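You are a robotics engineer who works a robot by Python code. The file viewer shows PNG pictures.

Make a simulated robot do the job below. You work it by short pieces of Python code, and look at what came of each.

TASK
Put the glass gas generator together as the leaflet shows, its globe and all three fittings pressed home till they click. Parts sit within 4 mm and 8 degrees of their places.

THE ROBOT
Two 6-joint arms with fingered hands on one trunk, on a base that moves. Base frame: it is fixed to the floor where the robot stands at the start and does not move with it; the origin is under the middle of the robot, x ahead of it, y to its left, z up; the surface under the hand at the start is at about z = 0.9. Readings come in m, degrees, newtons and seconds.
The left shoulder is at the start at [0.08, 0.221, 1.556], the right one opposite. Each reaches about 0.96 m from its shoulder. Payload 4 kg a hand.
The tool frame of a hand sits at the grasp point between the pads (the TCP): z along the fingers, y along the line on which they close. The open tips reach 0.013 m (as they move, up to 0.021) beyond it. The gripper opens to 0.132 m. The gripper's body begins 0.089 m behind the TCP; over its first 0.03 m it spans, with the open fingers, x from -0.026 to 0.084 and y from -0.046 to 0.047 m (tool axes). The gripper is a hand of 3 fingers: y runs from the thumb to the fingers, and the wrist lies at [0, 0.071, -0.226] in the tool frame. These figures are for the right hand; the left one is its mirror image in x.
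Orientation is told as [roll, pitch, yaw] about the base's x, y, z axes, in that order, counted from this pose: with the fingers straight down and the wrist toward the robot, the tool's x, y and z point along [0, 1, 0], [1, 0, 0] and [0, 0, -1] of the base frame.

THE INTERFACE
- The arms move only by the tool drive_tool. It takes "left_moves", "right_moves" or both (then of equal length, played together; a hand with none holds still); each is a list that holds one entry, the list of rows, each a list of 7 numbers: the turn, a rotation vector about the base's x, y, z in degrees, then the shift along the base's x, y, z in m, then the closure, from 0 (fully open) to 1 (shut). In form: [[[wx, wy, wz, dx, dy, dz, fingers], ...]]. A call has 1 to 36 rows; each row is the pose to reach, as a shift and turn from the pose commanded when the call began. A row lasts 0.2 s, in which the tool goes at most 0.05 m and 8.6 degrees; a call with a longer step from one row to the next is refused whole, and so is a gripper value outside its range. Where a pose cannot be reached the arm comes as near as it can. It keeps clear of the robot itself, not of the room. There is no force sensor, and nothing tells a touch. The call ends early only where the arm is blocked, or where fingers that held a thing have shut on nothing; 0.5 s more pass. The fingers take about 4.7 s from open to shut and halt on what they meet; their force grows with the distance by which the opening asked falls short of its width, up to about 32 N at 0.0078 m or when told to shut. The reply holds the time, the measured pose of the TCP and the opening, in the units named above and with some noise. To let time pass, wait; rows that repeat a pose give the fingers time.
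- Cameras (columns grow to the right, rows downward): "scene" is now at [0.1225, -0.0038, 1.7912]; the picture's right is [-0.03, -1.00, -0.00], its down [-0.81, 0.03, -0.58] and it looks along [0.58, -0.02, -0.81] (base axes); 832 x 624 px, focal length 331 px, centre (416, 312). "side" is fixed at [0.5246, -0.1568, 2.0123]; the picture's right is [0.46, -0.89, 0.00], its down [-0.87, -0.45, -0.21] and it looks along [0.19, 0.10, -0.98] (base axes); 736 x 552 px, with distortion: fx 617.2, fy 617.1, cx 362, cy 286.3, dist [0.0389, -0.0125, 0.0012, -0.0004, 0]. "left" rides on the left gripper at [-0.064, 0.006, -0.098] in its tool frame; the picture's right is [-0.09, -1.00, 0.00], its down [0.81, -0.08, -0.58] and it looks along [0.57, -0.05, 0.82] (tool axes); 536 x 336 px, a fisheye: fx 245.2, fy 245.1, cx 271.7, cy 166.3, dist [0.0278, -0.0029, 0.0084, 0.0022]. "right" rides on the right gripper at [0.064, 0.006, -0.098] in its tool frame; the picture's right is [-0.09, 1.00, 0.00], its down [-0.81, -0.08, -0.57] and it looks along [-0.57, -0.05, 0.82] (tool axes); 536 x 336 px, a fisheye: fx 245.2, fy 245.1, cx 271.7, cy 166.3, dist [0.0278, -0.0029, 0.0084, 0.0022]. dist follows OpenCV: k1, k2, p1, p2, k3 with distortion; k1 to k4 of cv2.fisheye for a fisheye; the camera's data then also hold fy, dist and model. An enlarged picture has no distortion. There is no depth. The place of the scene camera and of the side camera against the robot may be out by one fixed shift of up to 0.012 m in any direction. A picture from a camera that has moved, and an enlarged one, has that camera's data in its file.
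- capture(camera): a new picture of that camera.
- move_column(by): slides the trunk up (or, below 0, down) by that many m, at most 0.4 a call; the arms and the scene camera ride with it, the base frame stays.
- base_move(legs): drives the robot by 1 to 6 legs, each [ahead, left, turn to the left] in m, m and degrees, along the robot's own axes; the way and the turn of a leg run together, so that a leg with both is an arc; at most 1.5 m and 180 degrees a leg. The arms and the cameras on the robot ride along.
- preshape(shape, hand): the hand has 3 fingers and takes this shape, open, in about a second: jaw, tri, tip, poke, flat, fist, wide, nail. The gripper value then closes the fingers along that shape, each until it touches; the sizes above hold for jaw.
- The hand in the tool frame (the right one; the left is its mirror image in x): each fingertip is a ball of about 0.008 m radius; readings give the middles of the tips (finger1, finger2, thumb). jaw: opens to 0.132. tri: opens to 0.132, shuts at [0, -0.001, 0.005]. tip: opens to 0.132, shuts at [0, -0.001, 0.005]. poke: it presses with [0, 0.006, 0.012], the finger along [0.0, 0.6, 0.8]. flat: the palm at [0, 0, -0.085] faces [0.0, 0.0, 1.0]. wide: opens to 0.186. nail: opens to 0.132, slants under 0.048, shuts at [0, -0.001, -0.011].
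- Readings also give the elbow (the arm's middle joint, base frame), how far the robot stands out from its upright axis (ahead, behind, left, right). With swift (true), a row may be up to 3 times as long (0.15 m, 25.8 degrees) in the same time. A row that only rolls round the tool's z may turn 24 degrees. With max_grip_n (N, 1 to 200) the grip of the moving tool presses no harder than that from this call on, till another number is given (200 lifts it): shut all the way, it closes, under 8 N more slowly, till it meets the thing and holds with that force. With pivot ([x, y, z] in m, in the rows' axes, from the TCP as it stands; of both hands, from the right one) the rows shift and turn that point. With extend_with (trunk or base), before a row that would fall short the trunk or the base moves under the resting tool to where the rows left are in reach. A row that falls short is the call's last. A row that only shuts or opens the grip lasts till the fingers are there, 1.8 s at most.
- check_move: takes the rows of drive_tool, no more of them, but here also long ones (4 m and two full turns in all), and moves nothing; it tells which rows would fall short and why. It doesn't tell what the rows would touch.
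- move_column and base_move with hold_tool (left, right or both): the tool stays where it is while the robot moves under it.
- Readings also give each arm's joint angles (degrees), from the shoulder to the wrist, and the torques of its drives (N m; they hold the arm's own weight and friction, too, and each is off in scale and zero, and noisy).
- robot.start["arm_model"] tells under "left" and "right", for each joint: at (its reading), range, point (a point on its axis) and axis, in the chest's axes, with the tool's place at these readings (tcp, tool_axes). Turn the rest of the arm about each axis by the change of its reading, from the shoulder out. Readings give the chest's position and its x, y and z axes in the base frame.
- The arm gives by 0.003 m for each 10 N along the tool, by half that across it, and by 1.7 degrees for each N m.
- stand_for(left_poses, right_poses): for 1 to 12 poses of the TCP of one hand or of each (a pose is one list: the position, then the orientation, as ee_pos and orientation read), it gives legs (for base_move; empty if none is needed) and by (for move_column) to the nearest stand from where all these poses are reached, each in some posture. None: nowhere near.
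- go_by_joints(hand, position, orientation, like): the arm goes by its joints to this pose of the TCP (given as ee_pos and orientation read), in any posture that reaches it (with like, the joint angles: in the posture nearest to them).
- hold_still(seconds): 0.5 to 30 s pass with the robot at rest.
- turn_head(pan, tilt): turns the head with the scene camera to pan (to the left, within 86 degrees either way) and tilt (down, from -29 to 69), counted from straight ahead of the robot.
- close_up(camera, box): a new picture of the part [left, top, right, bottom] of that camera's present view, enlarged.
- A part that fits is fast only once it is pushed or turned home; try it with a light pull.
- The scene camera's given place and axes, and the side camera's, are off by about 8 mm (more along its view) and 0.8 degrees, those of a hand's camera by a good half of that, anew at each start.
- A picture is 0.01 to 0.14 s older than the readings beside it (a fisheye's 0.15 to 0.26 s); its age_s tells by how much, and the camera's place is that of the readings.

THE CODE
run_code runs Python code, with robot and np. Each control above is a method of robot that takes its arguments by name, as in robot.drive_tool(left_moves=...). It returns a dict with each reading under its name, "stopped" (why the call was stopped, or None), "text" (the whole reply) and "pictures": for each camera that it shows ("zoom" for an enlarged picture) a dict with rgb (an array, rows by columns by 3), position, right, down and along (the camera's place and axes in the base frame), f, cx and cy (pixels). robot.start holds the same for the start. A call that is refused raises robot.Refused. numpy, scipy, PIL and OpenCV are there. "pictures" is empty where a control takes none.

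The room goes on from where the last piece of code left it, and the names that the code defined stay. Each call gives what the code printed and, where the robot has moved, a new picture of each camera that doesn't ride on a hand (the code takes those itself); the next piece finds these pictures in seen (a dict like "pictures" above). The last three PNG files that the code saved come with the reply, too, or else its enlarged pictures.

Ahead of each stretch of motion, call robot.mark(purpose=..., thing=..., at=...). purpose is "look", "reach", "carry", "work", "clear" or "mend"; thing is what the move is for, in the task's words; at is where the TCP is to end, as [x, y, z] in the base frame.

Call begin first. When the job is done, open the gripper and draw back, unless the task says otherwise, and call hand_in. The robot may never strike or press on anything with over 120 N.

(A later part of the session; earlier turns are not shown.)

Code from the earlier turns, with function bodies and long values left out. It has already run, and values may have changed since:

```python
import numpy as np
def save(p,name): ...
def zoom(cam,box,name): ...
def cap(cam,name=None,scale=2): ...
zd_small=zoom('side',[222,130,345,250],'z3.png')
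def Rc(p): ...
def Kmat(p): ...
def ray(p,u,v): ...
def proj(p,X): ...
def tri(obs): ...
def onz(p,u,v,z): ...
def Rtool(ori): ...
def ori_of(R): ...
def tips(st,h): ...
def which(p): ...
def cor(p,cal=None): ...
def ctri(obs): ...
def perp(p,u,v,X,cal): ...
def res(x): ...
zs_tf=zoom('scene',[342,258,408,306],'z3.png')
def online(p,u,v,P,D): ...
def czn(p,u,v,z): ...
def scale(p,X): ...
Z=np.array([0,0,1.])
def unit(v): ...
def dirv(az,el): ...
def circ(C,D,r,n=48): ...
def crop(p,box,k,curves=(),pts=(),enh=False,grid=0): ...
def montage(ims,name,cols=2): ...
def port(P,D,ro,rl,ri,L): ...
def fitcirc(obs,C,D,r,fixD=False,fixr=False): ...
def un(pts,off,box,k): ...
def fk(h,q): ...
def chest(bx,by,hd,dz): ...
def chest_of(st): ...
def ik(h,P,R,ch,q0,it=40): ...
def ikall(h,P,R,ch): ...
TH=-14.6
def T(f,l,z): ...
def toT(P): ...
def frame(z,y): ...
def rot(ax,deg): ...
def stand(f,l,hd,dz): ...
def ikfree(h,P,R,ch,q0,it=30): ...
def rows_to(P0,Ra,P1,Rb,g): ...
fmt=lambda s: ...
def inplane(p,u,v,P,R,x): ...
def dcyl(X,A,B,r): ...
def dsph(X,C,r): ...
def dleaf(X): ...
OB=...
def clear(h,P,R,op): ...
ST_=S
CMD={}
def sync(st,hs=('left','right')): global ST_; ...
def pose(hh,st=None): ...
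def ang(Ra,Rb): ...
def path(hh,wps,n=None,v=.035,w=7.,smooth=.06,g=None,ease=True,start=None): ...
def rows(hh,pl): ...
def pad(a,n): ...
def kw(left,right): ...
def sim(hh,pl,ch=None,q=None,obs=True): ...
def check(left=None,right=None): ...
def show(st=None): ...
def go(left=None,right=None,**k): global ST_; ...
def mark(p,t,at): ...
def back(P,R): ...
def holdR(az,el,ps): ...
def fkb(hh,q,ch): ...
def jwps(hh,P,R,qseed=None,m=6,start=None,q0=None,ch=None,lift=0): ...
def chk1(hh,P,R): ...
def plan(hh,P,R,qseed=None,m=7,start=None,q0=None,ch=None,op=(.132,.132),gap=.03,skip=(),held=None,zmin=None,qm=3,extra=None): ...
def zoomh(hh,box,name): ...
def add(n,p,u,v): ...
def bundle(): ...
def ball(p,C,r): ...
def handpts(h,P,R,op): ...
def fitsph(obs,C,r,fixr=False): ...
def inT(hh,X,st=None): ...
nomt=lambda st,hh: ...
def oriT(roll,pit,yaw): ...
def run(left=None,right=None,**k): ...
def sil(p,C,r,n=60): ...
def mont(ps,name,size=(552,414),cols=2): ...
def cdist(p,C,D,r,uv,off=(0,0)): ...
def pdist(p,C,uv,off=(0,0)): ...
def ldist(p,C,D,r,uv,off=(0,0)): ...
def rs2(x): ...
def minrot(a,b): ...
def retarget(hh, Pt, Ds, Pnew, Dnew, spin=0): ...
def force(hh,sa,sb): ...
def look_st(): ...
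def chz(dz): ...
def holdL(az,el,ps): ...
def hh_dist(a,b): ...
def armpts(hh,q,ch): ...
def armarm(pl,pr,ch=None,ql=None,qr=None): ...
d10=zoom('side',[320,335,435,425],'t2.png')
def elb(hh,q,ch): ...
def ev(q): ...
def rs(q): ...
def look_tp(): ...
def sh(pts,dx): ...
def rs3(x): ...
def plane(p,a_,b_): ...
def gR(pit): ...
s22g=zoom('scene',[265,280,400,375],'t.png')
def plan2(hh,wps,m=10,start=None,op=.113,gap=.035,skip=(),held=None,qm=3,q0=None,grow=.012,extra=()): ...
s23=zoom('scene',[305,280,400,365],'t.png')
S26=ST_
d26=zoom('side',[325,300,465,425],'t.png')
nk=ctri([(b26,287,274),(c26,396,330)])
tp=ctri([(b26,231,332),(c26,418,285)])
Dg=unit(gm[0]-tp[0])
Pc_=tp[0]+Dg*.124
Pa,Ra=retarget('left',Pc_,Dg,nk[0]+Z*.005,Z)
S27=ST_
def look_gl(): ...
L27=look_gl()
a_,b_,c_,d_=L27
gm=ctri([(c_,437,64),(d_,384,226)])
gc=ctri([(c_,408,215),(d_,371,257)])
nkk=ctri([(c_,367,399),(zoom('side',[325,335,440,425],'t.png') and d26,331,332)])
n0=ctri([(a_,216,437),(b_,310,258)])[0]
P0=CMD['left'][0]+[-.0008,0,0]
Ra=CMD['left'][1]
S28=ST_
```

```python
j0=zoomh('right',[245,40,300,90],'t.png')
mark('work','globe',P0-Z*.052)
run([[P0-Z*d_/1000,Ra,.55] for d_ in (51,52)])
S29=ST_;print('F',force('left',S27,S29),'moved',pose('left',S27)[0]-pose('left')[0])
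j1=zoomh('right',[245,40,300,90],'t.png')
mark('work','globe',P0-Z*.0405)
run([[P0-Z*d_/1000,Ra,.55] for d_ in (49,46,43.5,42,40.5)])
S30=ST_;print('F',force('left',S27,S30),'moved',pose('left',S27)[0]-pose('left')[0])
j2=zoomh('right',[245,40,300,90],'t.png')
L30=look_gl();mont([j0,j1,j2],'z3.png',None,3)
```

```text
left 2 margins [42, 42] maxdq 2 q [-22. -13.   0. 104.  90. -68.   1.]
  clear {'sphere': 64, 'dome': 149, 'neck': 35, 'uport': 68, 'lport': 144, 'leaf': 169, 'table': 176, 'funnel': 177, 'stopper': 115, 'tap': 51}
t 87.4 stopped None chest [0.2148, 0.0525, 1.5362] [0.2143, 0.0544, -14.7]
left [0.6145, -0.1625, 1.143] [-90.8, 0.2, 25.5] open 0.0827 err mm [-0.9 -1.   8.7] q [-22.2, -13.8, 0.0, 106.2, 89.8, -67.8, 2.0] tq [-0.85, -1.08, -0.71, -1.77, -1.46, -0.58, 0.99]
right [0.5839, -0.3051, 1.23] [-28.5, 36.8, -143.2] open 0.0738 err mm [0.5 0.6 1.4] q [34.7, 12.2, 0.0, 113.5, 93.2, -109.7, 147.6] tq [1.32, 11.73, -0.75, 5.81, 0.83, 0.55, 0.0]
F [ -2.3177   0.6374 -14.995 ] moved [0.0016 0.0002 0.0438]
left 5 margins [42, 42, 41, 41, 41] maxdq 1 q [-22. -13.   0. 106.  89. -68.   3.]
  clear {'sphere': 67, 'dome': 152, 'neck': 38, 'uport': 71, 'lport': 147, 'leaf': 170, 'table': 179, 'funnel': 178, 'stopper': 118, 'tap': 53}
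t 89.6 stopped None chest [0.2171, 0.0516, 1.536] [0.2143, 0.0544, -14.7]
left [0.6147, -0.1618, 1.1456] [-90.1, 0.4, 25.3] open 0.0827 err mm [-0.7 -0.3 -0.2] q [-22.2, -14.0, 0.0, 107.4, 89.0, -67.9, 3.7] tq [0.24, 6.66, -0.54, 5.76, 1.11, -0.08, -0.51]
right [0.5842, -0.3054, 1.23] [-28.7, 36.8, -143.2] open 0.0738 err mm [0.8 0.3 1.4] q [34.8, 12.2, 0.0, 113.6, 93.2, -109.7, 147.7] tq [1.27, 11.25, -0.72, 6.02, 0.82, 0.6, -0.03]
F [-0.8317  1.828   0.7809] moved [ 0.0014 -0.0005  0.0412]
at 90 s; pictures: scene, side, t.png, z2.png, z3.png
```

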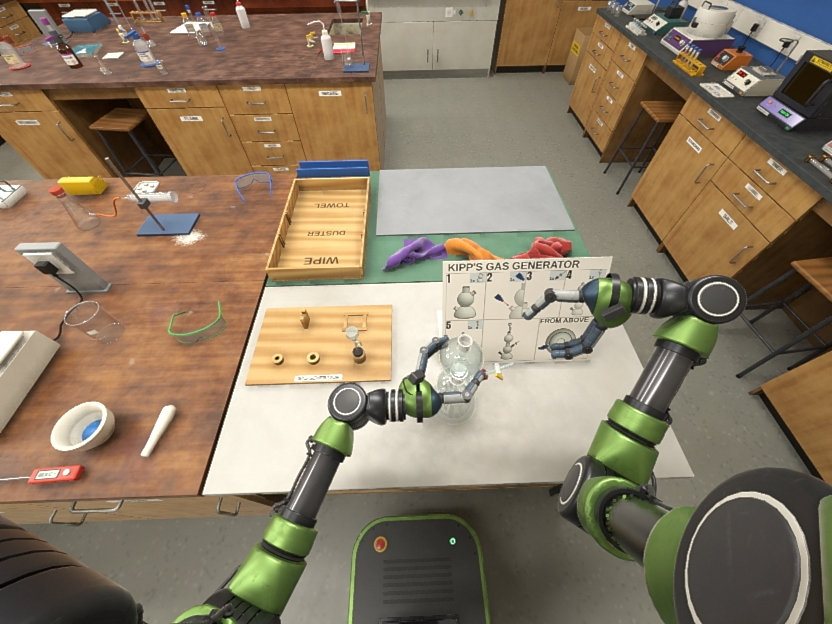

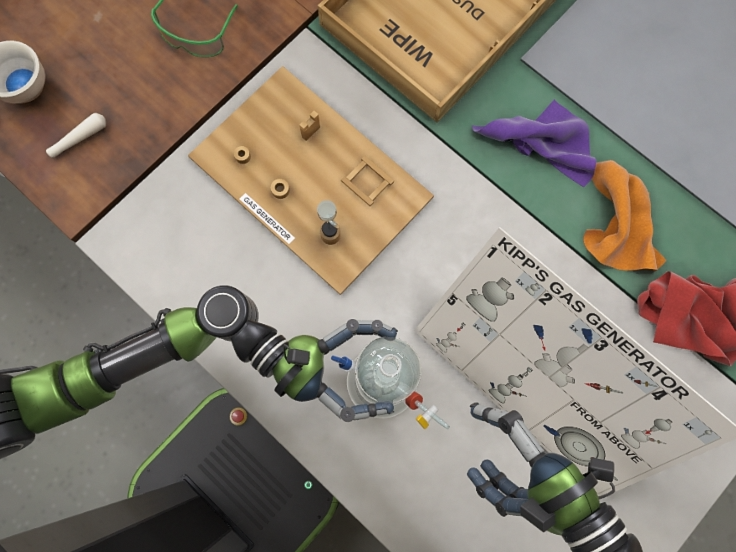

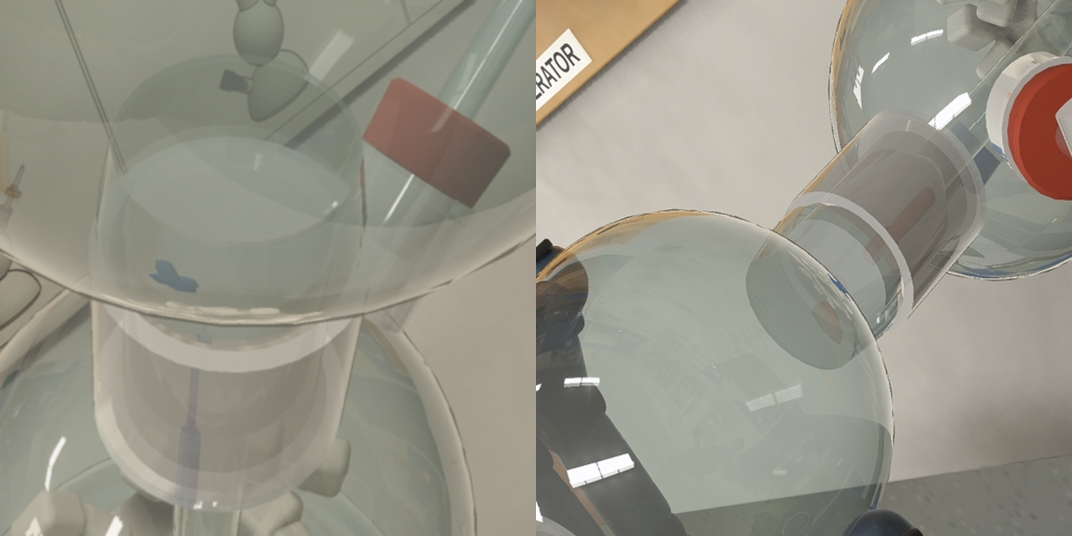

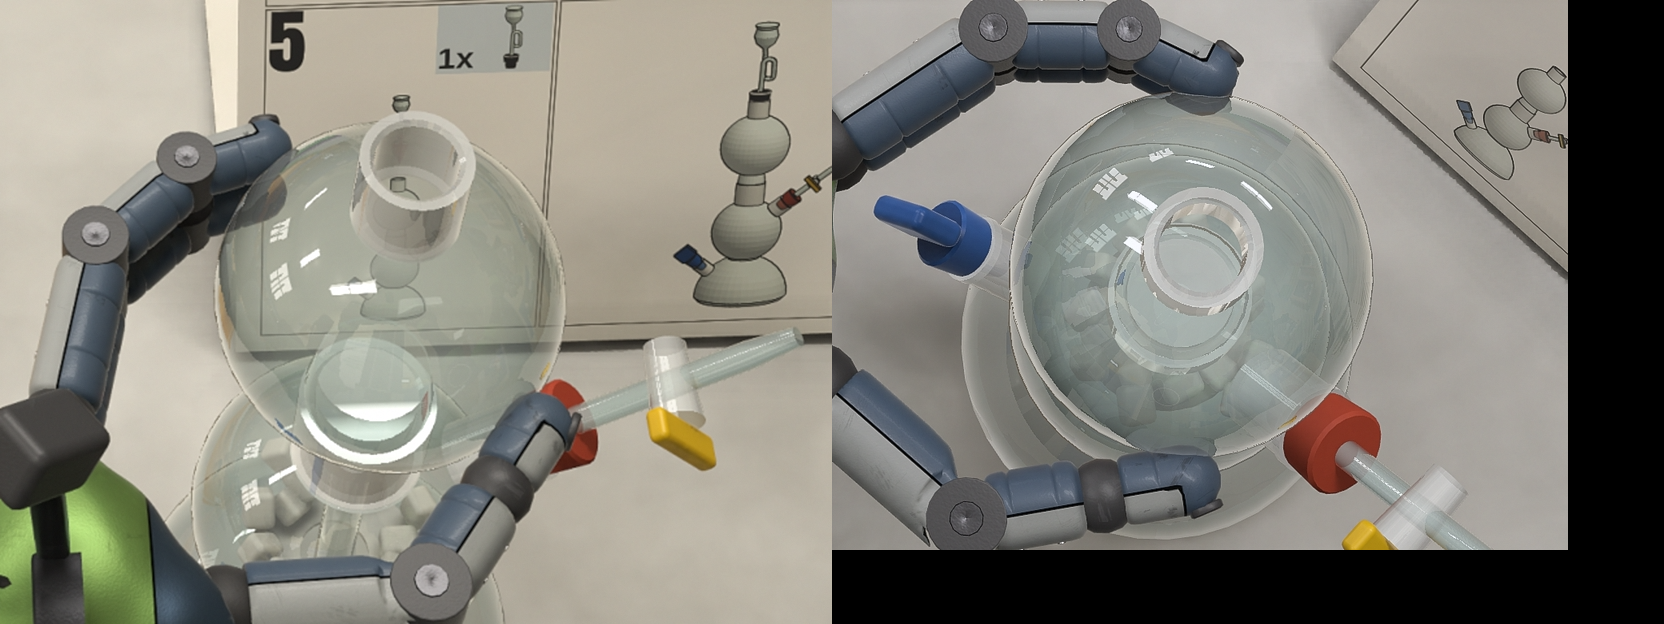

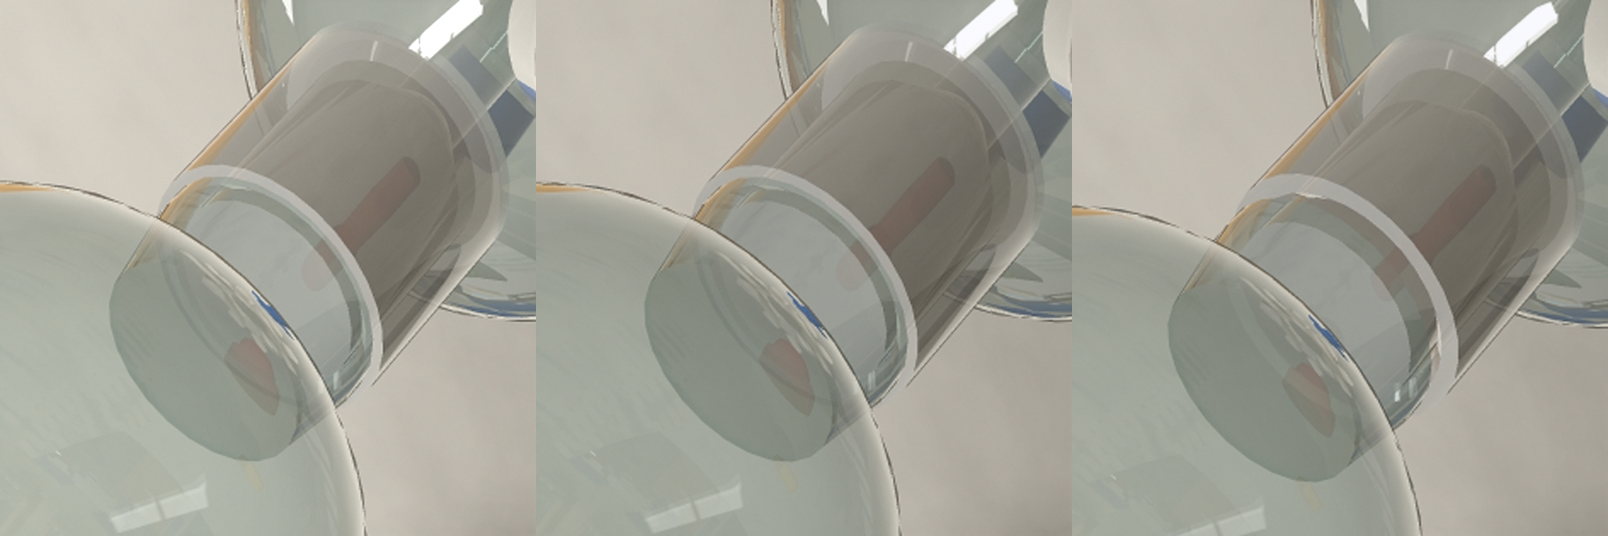

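```python
mark('work','globe',P0-Z*.058)
P1=P0+[-.0003,.0002,0]
seq=[[P1-Z*d_/1000,Ra,.55] for d_ in (36,28,19,12,9,12,19,27,34,39,43)]
seq+=[[P1-Z*d_/1000,rot([1,0,0],(d_-43)*.06)@Ra,.55] for d_ in (46,49,52,54.5,56.5,58.5,58.5)]
run(seq,max_grip_n=32)
S31=ST_;print('F',force('left',S27,S31),'moved',pose('left',S27)[0]-pose('left')[0])
j3=zoomh('right',[245,40,300,90],'t.png')
L31=look_gl();mont([j1,j3],'z3.png',None,2)
```

```text
left 18 margins [40, 38, 37, 36, 35, 36, 37, 38, 39, 40, 41, 41, 42, 42, 42, 42, 42, 42] maxdq 2 q [-22. -13.   0. 104.  89. -68.   1.]
  clear {'sphere': 58, 'dome': 143, 'neck': 29, 'uport': 62, 'lport': 139, 'leaf': 166, 'table': 173, 'funnel': 176, 'stopper': 111, 'tap': 47}
t 93.2 stopped None chest [0.2134, 0.054, 1.5365] [0.2143, 0.0544, -14.7]
left [0.6137, -0.1627, 1.1432] [-90.7, 0.0, 25.3] open 0.0823 err mm [-1.4 -1.4 15.4] q [-22.2, -13.6, 0.0, 105.9, 89.7, -67.9, 1.9] tq [0.2, -6.28, -0.65, -7.78, -4.07, -0.09, 2.19]
right [0.5829, -0.3042, 1.23] [-28.5, 36.8, -143.1] open 0.0738 err mm [-0.5  1.5  1.4] q [34.7, 12.2, 0.0, 113.4, 93.1, -109.7, 147.5] tq [1.33, 11.04, -0.82, 6.14, 0.85, 0.54, 0.01]
F [  0.5312  -0.2932 -28.7079] moved [0.0024 0.0004 0.0436]
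at 93 s; pictures: scene, side, t.png, z2.png, z3.png
```

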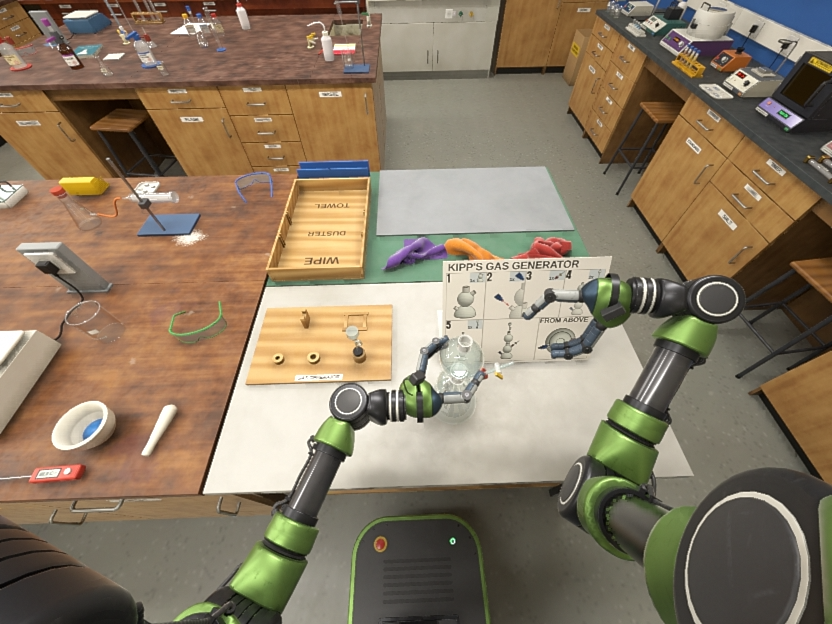

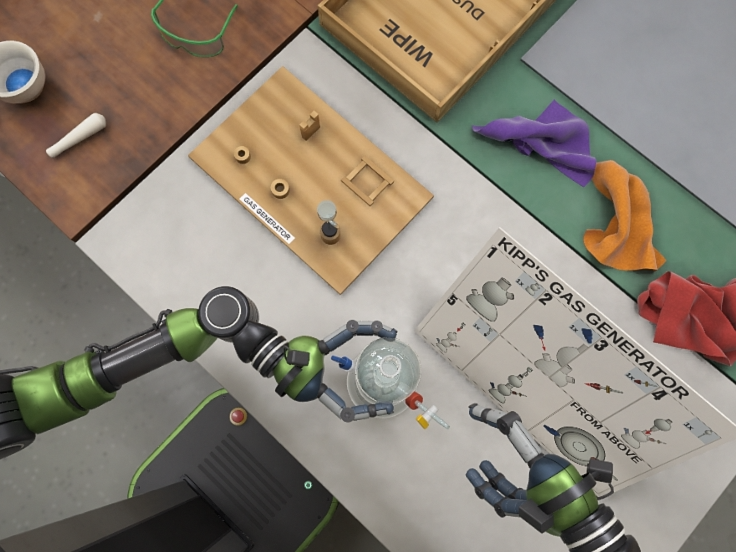

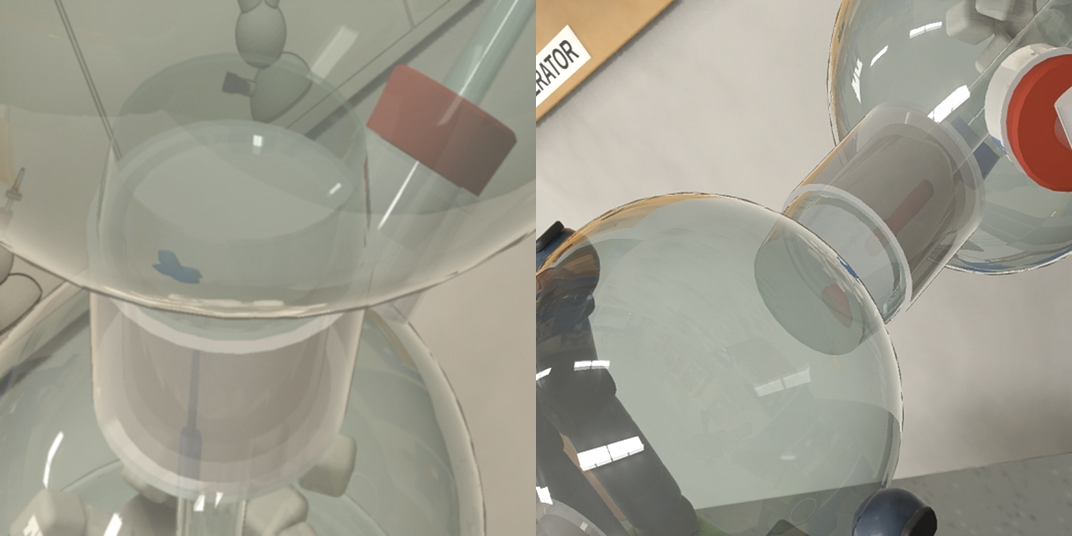

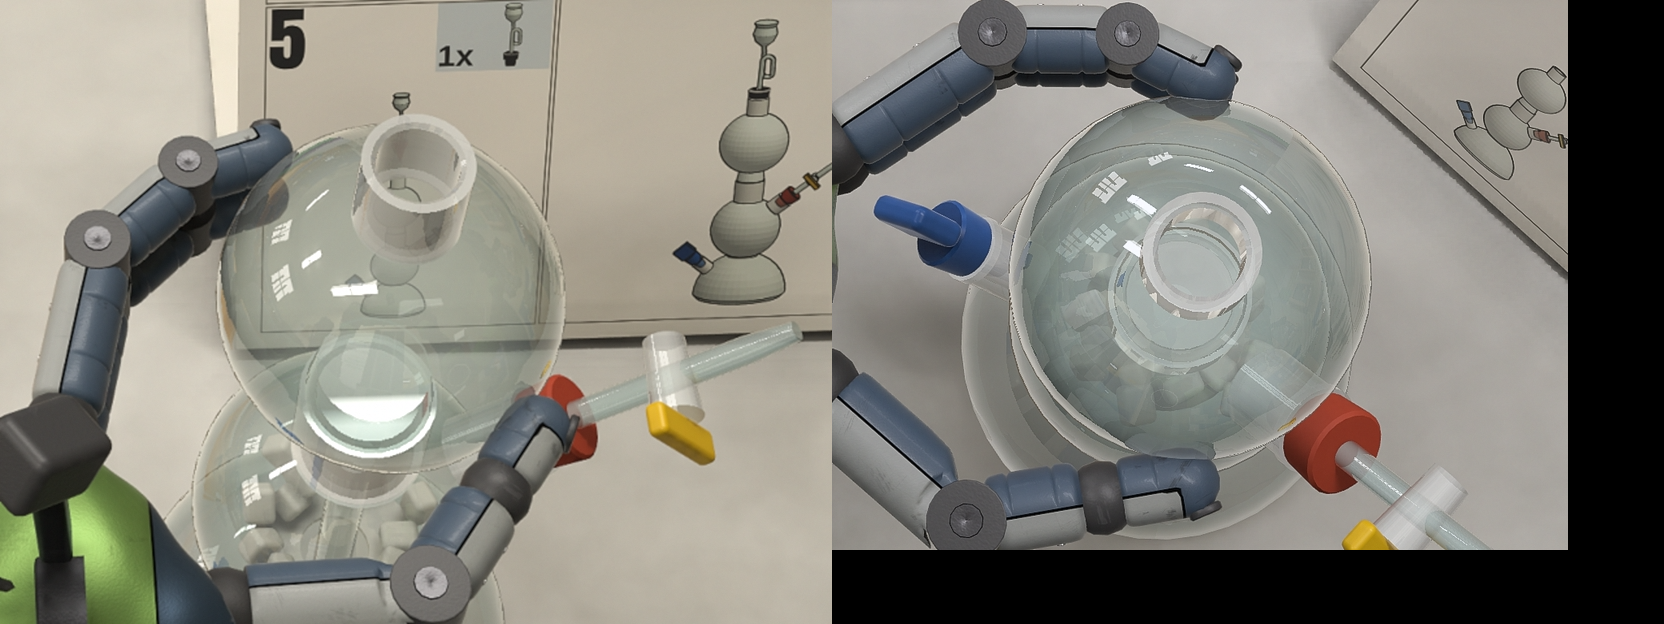

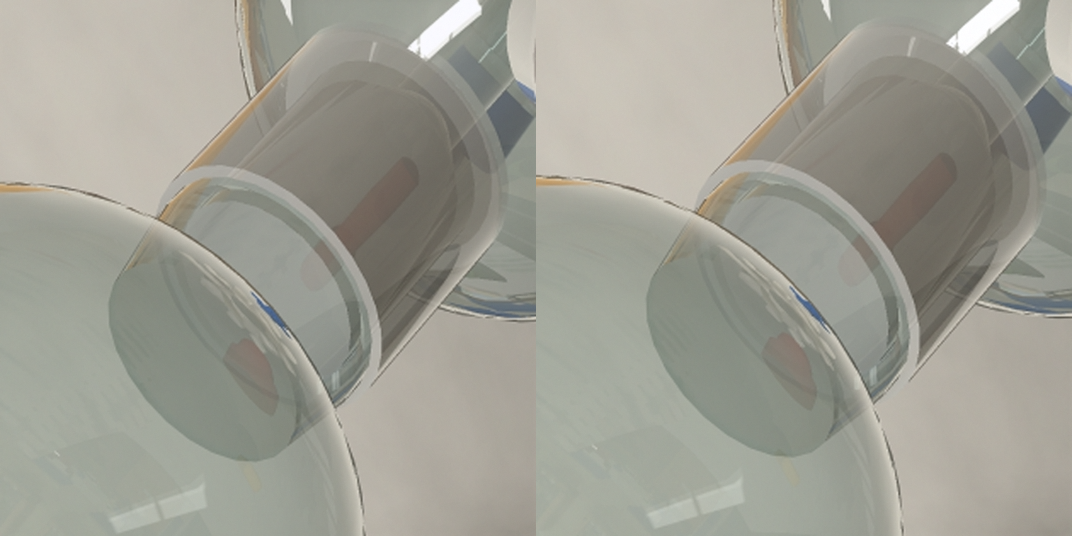

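```python
mark('work','globe',P1-Z*.0416)
run([[P1-Z*d_/1000,rot([1,0,0],max(0,d_-43)*.06)@Ra,.55] for d_ in (55,51,47,44.5,43,42.2,41.6)])
S32=ST_;print('F',force('left',S27,S32),force('left',S30,S32),'moved',pose('left',S27)[0]-pose('left')[0])
j4=zoomh('right',[245,40,300,90],'t.png')
L32=look_gl();mont([j3,j4,j2],'z3.png',None,3)
```

```text
left 7 margins [42, 42, 42, 42, 42, 41, 41] maxdq 2 q [-22. -13.   0. 106.  89. -68.   3.]
  clear {'sphere': 61, 'dome': 147, 'neck': 32, 'uport': 65, 'lport': 142, 'leaf': 168, 'table': 176, 'funnel': 177, 'stopper': 114, 'tap': 49}
t 94.8 stopped None chest [0.2159, 0.052, 1.5363] [0.2143, 0.0544, -14.7]
left [0.6131, -0.1623, 1.1439] [-90.0, 0.4, 25.3] open 0.0823 err mm [-2.  -1.  -0.8] q [-22.2, -14.0, 0.0, 107.1, 89.0, -67.9, 3.5] tq [0.03, 7.64, -0.66, 8.35, 1.68, 0.1, -0.73]
right [0.5835, -0.3053, 1.2305] [-28.6, 36.7, -143.1] open 0.0738 err mm [0.1 0.4 1.9] q [34.8, 12.2, 0.0, 113.7, 93.3, -109.7, 147.8] tq [1.78, 10.9, -0.76, 6.25, 0.93, 0.51, 0.03]
F [-0.3976  1.7225  4.0566] [ 0.4316 -0.1046  3.2686] moved [0.003  0.     0.0429]
at 95 s; pictures: scene, side, t.png, z2.png, z3.png
```

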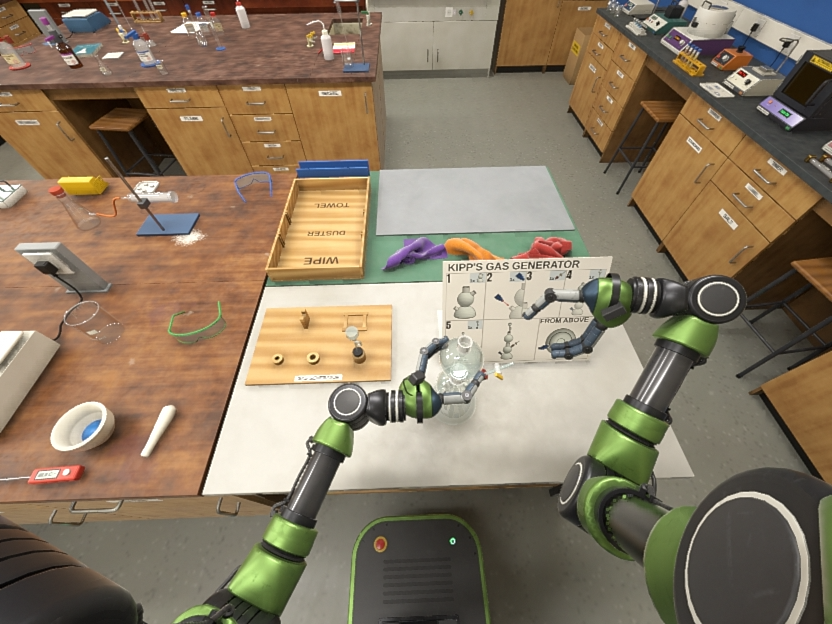

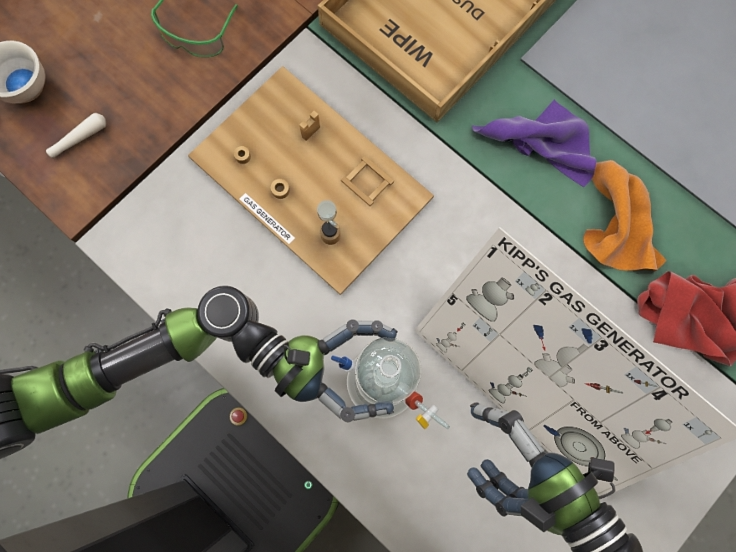

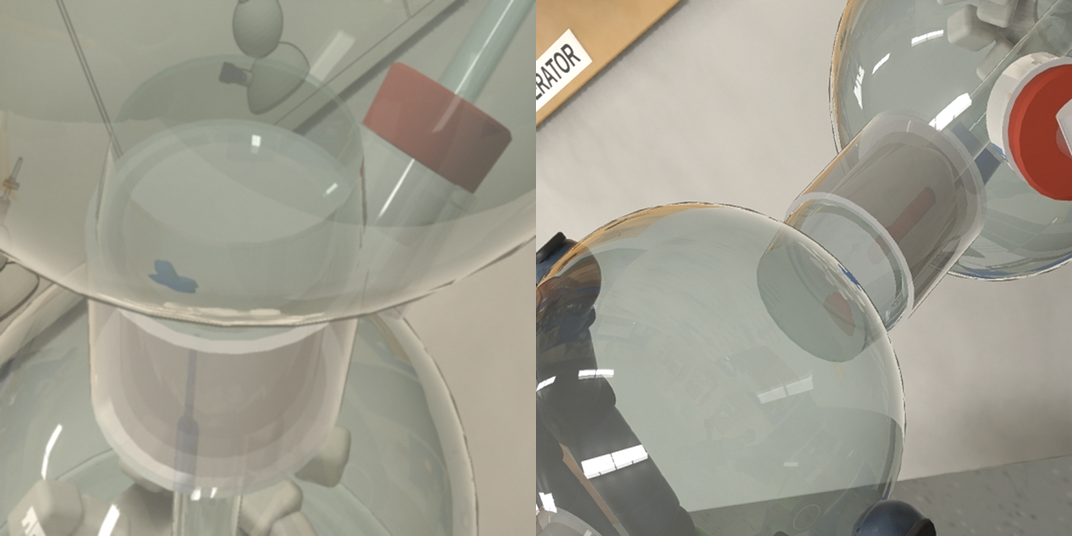

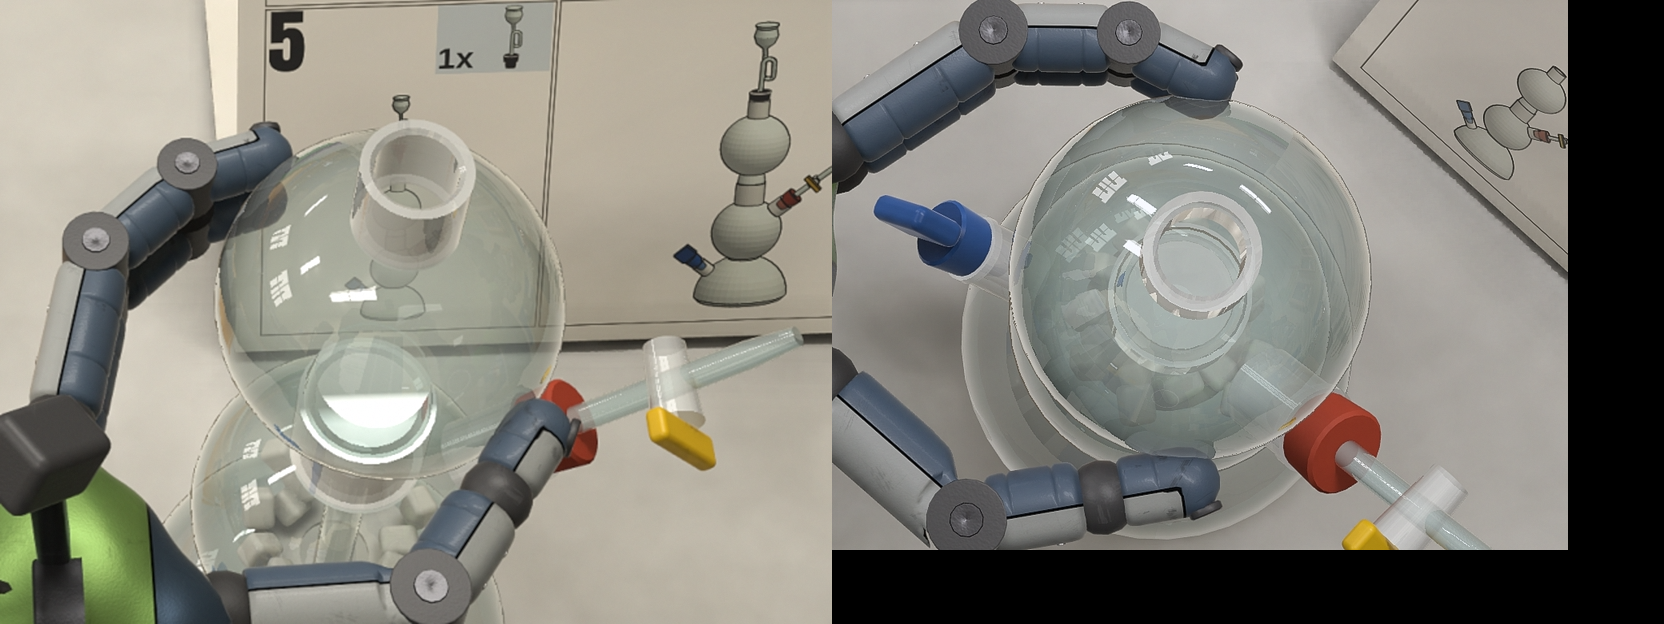

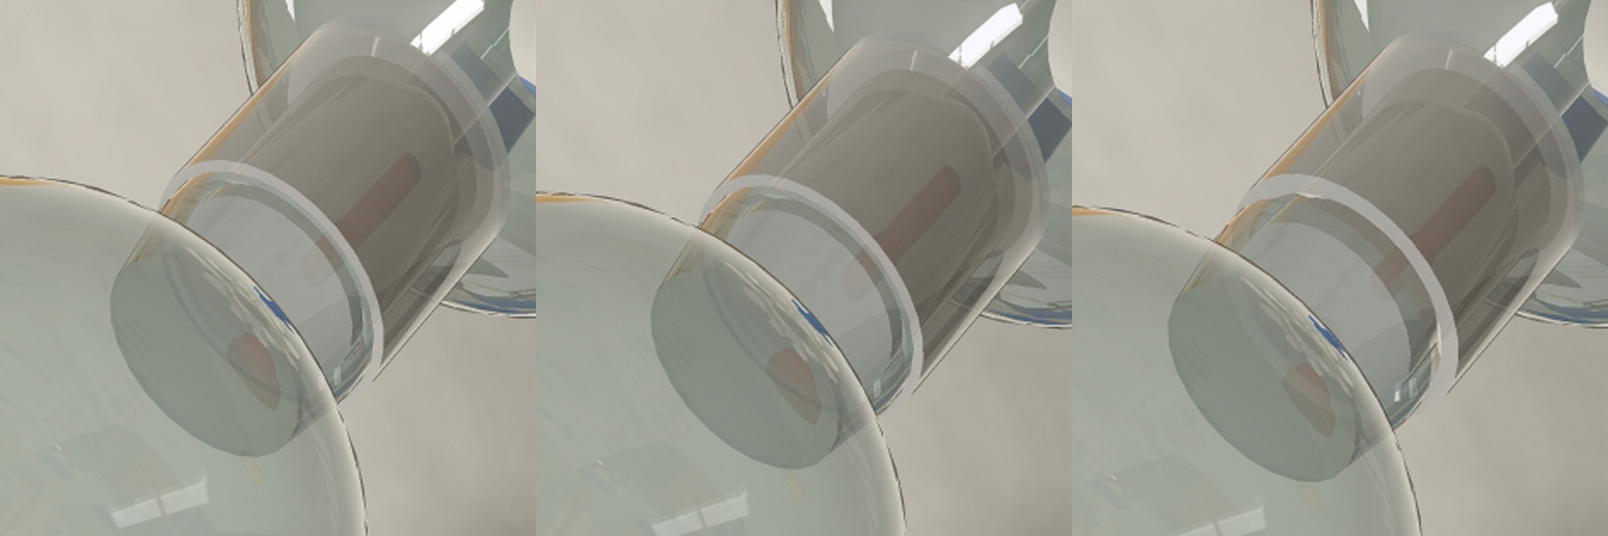

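```python
a_,b_,c_,d_=L32
GM=ctri([(c_,416,170),(d_,369,250)]);print(GM);GM=GM[0]
GS=np.array([0.6158,-0.1662,1.1435])
OB['globe']=lambda X:np.minimum(dsph(X,GS,.046),dcyl(X,GS-Z*.06,GS+Z*.07,.016))
ft=ctri([(zs_tf,622,134),(zd_small,564,362),(s22g,534,336),(s23,408,379)]);bt=ctri([(zs_tf,649,407),(zd_small,577,449),(s22g,571,456),(s23,452,523)]);print(ft,bt)
FC=np.r_[ft[0][:2],1.0365]
Rf=frame(dirv(TH-38,0),dirv(TH+52,0));Pf=FC-Rf[:,2]*.0045
Pn=P1-Z*.0435+[.0006,.0003,0]
p0=[[Pn,Ra,.55],[Pn,Ra,.15]]
st=[Pn-Ra[:,2]*.06,Ra,.15]
w=plan2('left',[(T(-.02,.17,1.1),Ra),(T(.03,.28,1.05),Rf),(Pf-Rf[:,2]*.06,Rf)],start=st,gap=.04,op=.09,m=7)
pl=p0+path('left',[(st[0],Ra,1.7)]+w+[(Pf-Rf[:,2]*.022,Rf,1.8)],start=p0[-1],smooth=.035,v=.032)
for i,p in enumerate(pl[7:]): p[2]=min(.58,.15+.04*(i+1))
print(np.array([toT(p[0]) for p in pl]));print([min(clear('left',p[0],p[1],.132*(1-p[2])).values()) for p in pl]);check(pl)
print(fmt([ikfree('left',T(0,0,zz),Rf,chest_of(ST_),[-32,-7,0,127,69,-59,36]) for zz in (1.36,1.30)]))
```

```text
(array([ 0.6168, -0.1648,  1.2119]), [0.0001, 0.0001])
(array([0.8113, 0.0451, 1.0504]), [0.0002, 0.0002, 0.0002, 0.0002]) (array([0.8112, 0.0455, 0.9492]), [0.0002, 0.0003, 0.0003, 0.0001])
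[[-0.002   0.0033  1.1428]
 [-0.002   0.0033  1.1428]
 [-0.005   0.007   1.1428]
 [-0.011   0.014   1.1428]
 [-0.0197  0.0245  1.1427]
 [-0.0304  0.0376  1.1425]
 [-0.0372  0.0539  1.1393]
 [-0.0349  0.0773  1.1297]
 [-0.0282  0.1027  1.1184]
 [-0.0193  0.1277  1.1075]
 [-0.009   0.1523  1.0969]
 [ 0.0024  0.1766  1.0866]
 [ 0.0148  0.2005  1.0766]
 [ 0.0284  0.2239  1.0668]
 [ 0.0436  0.2463  1.0573]
 [ 0.0606  0.2673  1.048 ]
 [ 0.0788  0.2834  1.0399]
 [ 0.0938  0.2837  1.0367]
 [ 0.1041  0.2765  1.0365]
 [ 0.111   0.2712  1.0365]
 [ 0.1145  0.2684  1.0365]]
[-18, 6, 8, 9, 14, 22, 29, 32, 41, 56, 75, 80, 61, 47, 39, 36, 38, 32, 23, 17, 15]
left 21 margins [41, 41, 41, 40, 38, 37, 36, 34, 29, 26, 23, 20, 18, 16, 14, 13, 12, 13, 15, 16, 16] maxdq 6 q [ 21.   2.   0.  72.  88. -99. -15.]
  clear {'sphere': 72, 'dome': 155, 'neck': 43, 'uport': 76, 'lport': 136, 'leaf': 157, 'table': 79, 'funnel': 15, 'stopper': 101, 'tap': 55, 'globe': -18}
every row is in reach
left fingertips at the last pose, as now bent (base frame): [[0.838, 0.093, 1.049], [0.838, 0.093, 1.025], [0.757, 0.033, 1.037]]
[([-30, -7, 0, 139, 59, -60, 50], 8), ([-30, -13, 0, 133, 66, -54, 38], 14)]
at 95 s; pictures: scene, side
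```

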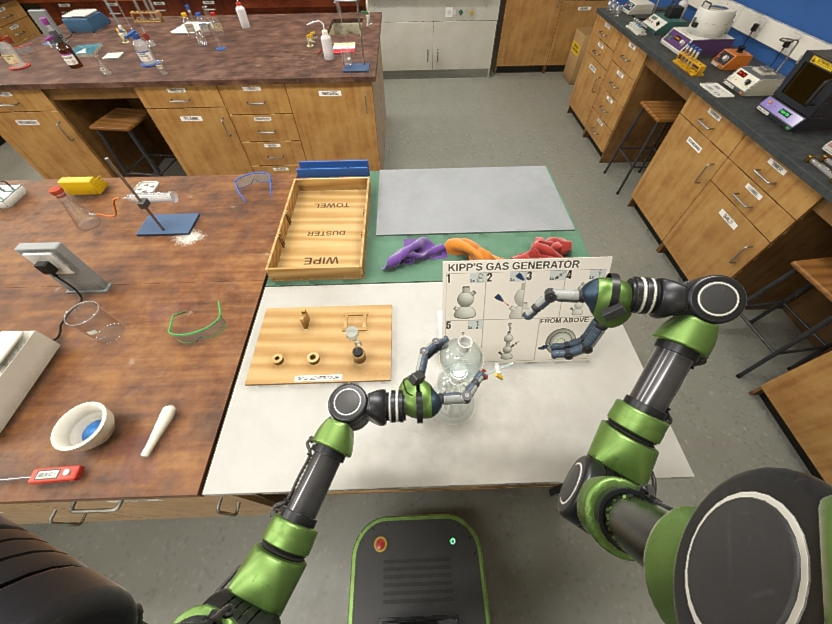

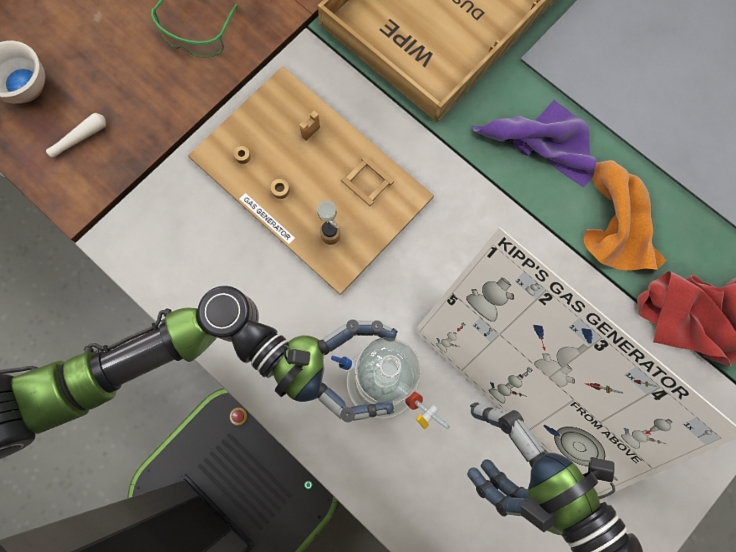

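```python
mark('clear','globe',st[0])
ok=run(pl[:2])
j5=zoomh('right',[245,40,300,90],'t.png')
if ok and ST_['left_opening']>.105:
    mark('reach','safety funnel',Pf)
    run(pl[2:])
S33=ST_
j6=zoomh('right',[245,40,300,90],'t.png');mont([j4,j5,j6],'z3.png',None,3)
h33=zoomh('left',[190,70,350,250],'t.png');d33=zoom('side',[270,165,380,260],'t.png');s33=zoom('scene',[310,305,390,370],'t.png')
crop(h33,(0,0,536,536),1.8).save('t.png');mont([s33,d33],'z2.png',None)
```

```text
left 2 margins [41, 41] maxdq 1 q [-22. -13.   0. 106.  89. -68.   3.]
  clear {'sphere': 72, 'dome': 158, 'neck': 43, 'uport': 76, 'lport': 153, 'leaf': 157, 'table': 184, 'funnel': 180, 'stopper': 124, 'tap': 55, 'globe': -18}
t 96.2 stopped None chest [0.2156, 0.0522, 1.5365] [0.2143, 0.0544, -14.7]
left [0.6157, -0.1618, 1.1446] [-90.1, 0.5, 25.4] open 0.1122 err mm [ 0.  -0.8  1.8] q [-22.0, -14.0, 0.0, 107.0, 89.3, -68.1, 3.3] tq [-0.71, 4.81, -0.33, 5.28, 0.78, -0.11, -0.21]
right [0.5833, -0.3051, 1.2304] [-28.6, 36.8, -143.1] open 0.0738 err mm [-0.1  0.6  1.8] q [34.8, 12.2, 0.0, 113.6, 93.2, -109.7, 147.7] tq [1.28, 11.47, -0.73, 6.01, 0.86, 0.55, 0.0]
left 19 margins [41, 40, 38, 37, 36, 34, 29, 26, 23, 20, 18, 16, 14, 13, 12, 13, 15, 16, 16] maxdq 6 q [ 21.   2.   0.  72.  88. -99. -16.]
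  clear {'sphere': 81, 'dome': 155, 'neck': 56, 'uport': 83, 'lport': 136, 'leaf': 160, 'table': 79, 'funnel': 15, 'stopper': 101, 'tap': 58, 'globe': 8}
t 100.4 stopped None chest [0.2176, 0.0526, 1.5365] [0.2143, 0.0544, -14.7]
left [0.7945, 0.0669, 1.0356] [-90.2, 0.2, 37.1] open 0.055 err mm [-0.7  0.7 -0.9] q [21.4, 1.4, 0.0, 73.4, 87.7, -99.3, -15.5] tq [-1.44, 9.88, -0.8, 4.0, 0.9, -0.39, -0.18]
right [0.584, -0.3052, 1.23] [-28.6, 36.7, -143.1] open 0.0738 err mm [0.6 0.5 1.4] q [34.8, 12.2, 0.0, 113.7, 93.3, -109.8, 147.7] tq [1.26, 11.56, -0.77, 6.03, 0.87, 0.55, -0.01]
at 100 s; pictures: scene, side, z3.png, t.png, z2.png
```

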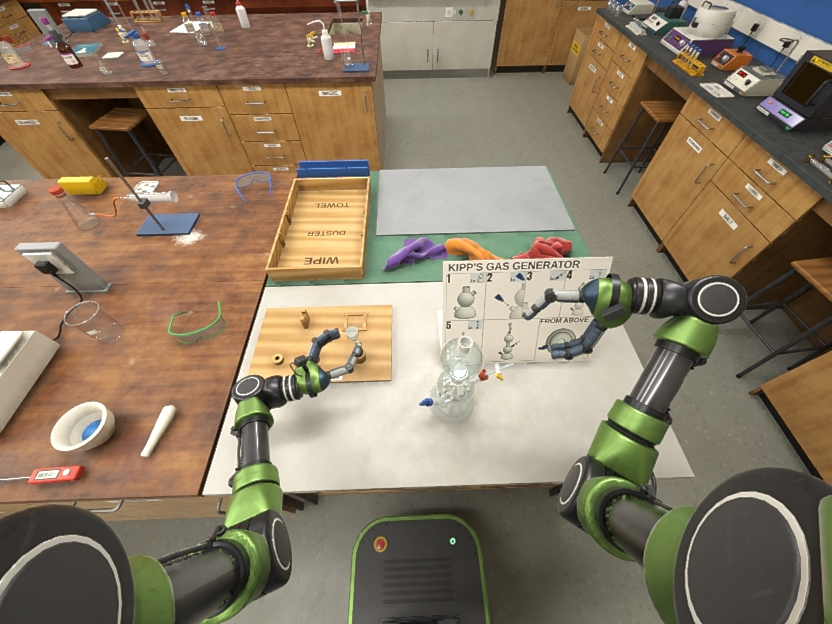

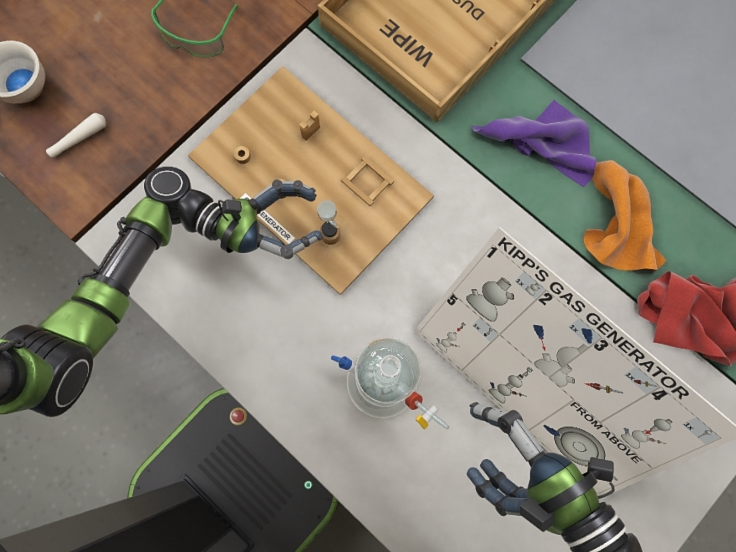

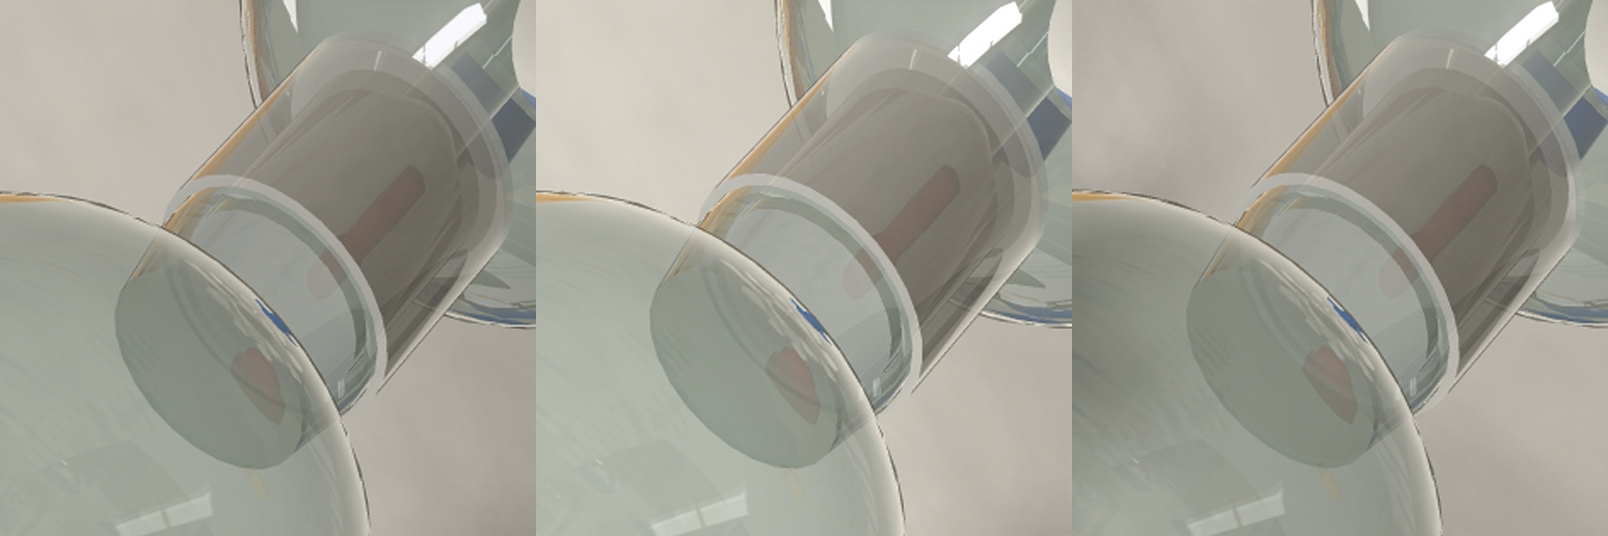

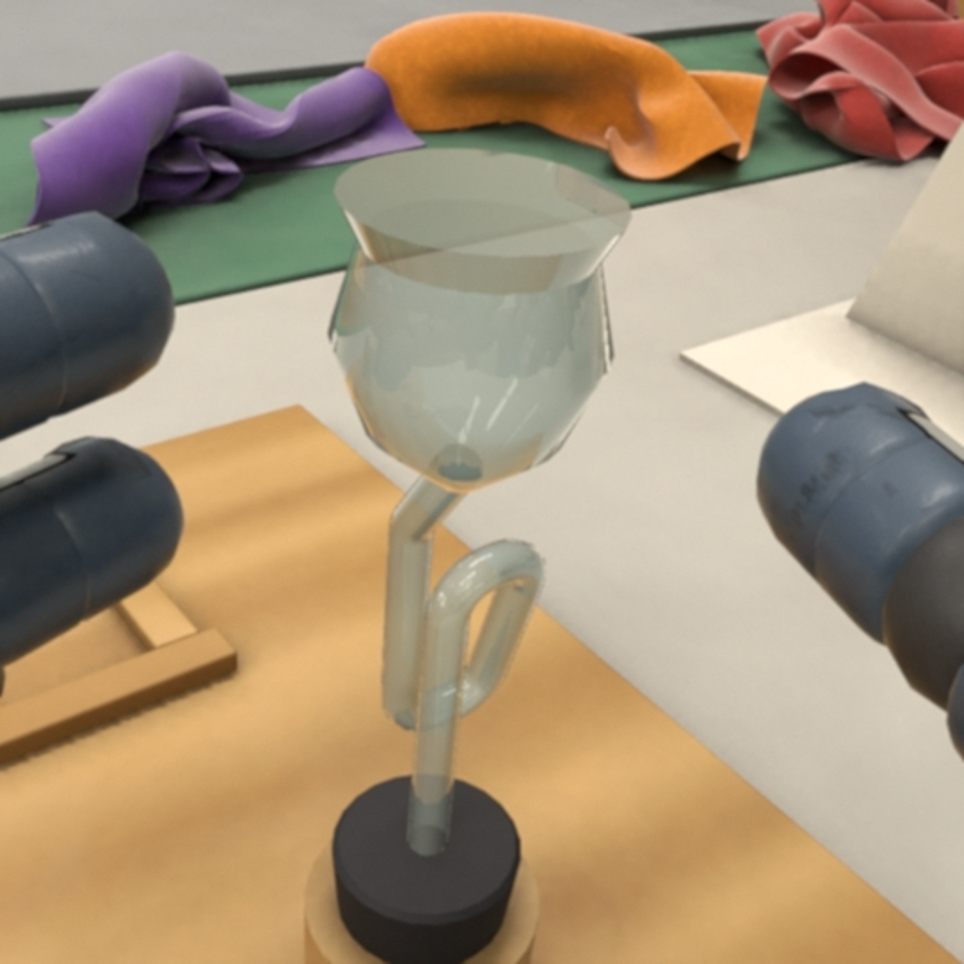

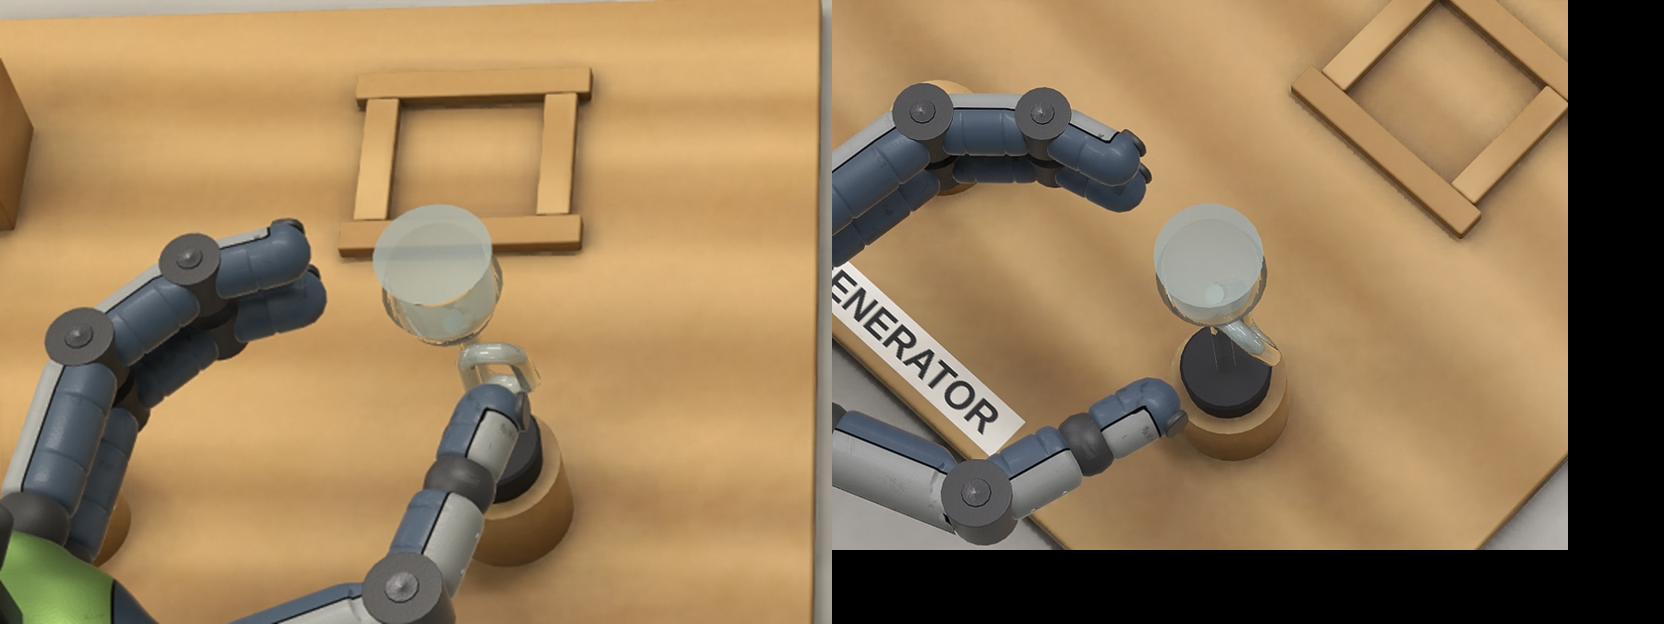

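```python
M={}
for n,a,b,c in [('top',(483,203),(377,257),(433,255)),('wide',(471,349),(379,273),(442,288)),('bot',(458,463),(383,294),(451,321)),('f1',(72,312),(279,157),(281,255)),('f2',(96,522),(286,184),(296,298)),('th',(856,482),(320,407),(488,418))]:
    X,e_=ctri([(h33,a[0]/1.8,a[1]/1.8),(d33,*b),(s33,*c)]);M[n]=inT('left',X)*1000;print(n,M[n],e_)
print('black',inT('left',ctri([(h33,427/1.8,843/1.8),(d33,393,367)])[0])*1000)
print('grasp centre',((M['f1']+M['f2'])/2+M['th'])/2)
```

```text
top [-15.0607   0.2024  27.8145] [0.0013, 0.0006, 0.0007]
wide [ 1.615   0.6906 27.5718] [0.0007, 0.0001, 0.0007]
bot [17.385   0.4496 27.45  ] [0.0015, 0.0006, 0.0011]
f1 [-10.4613  36.0784   5.0351] [0.0016, 0.0007, 0.0014]
f2 [12.6637 36.7272  5.1749] [0.0012, 0.0007, 0.001]
th [  0.5384 -36.9343   4.8878] [0.0001, 0.0002, 0.0002]
black [85.2287  0.5454 27.1713]
grasp centre [ 0.8198 -0.2658  4.9964]
at 100 s; pictures: none, as the robot has not moved
```

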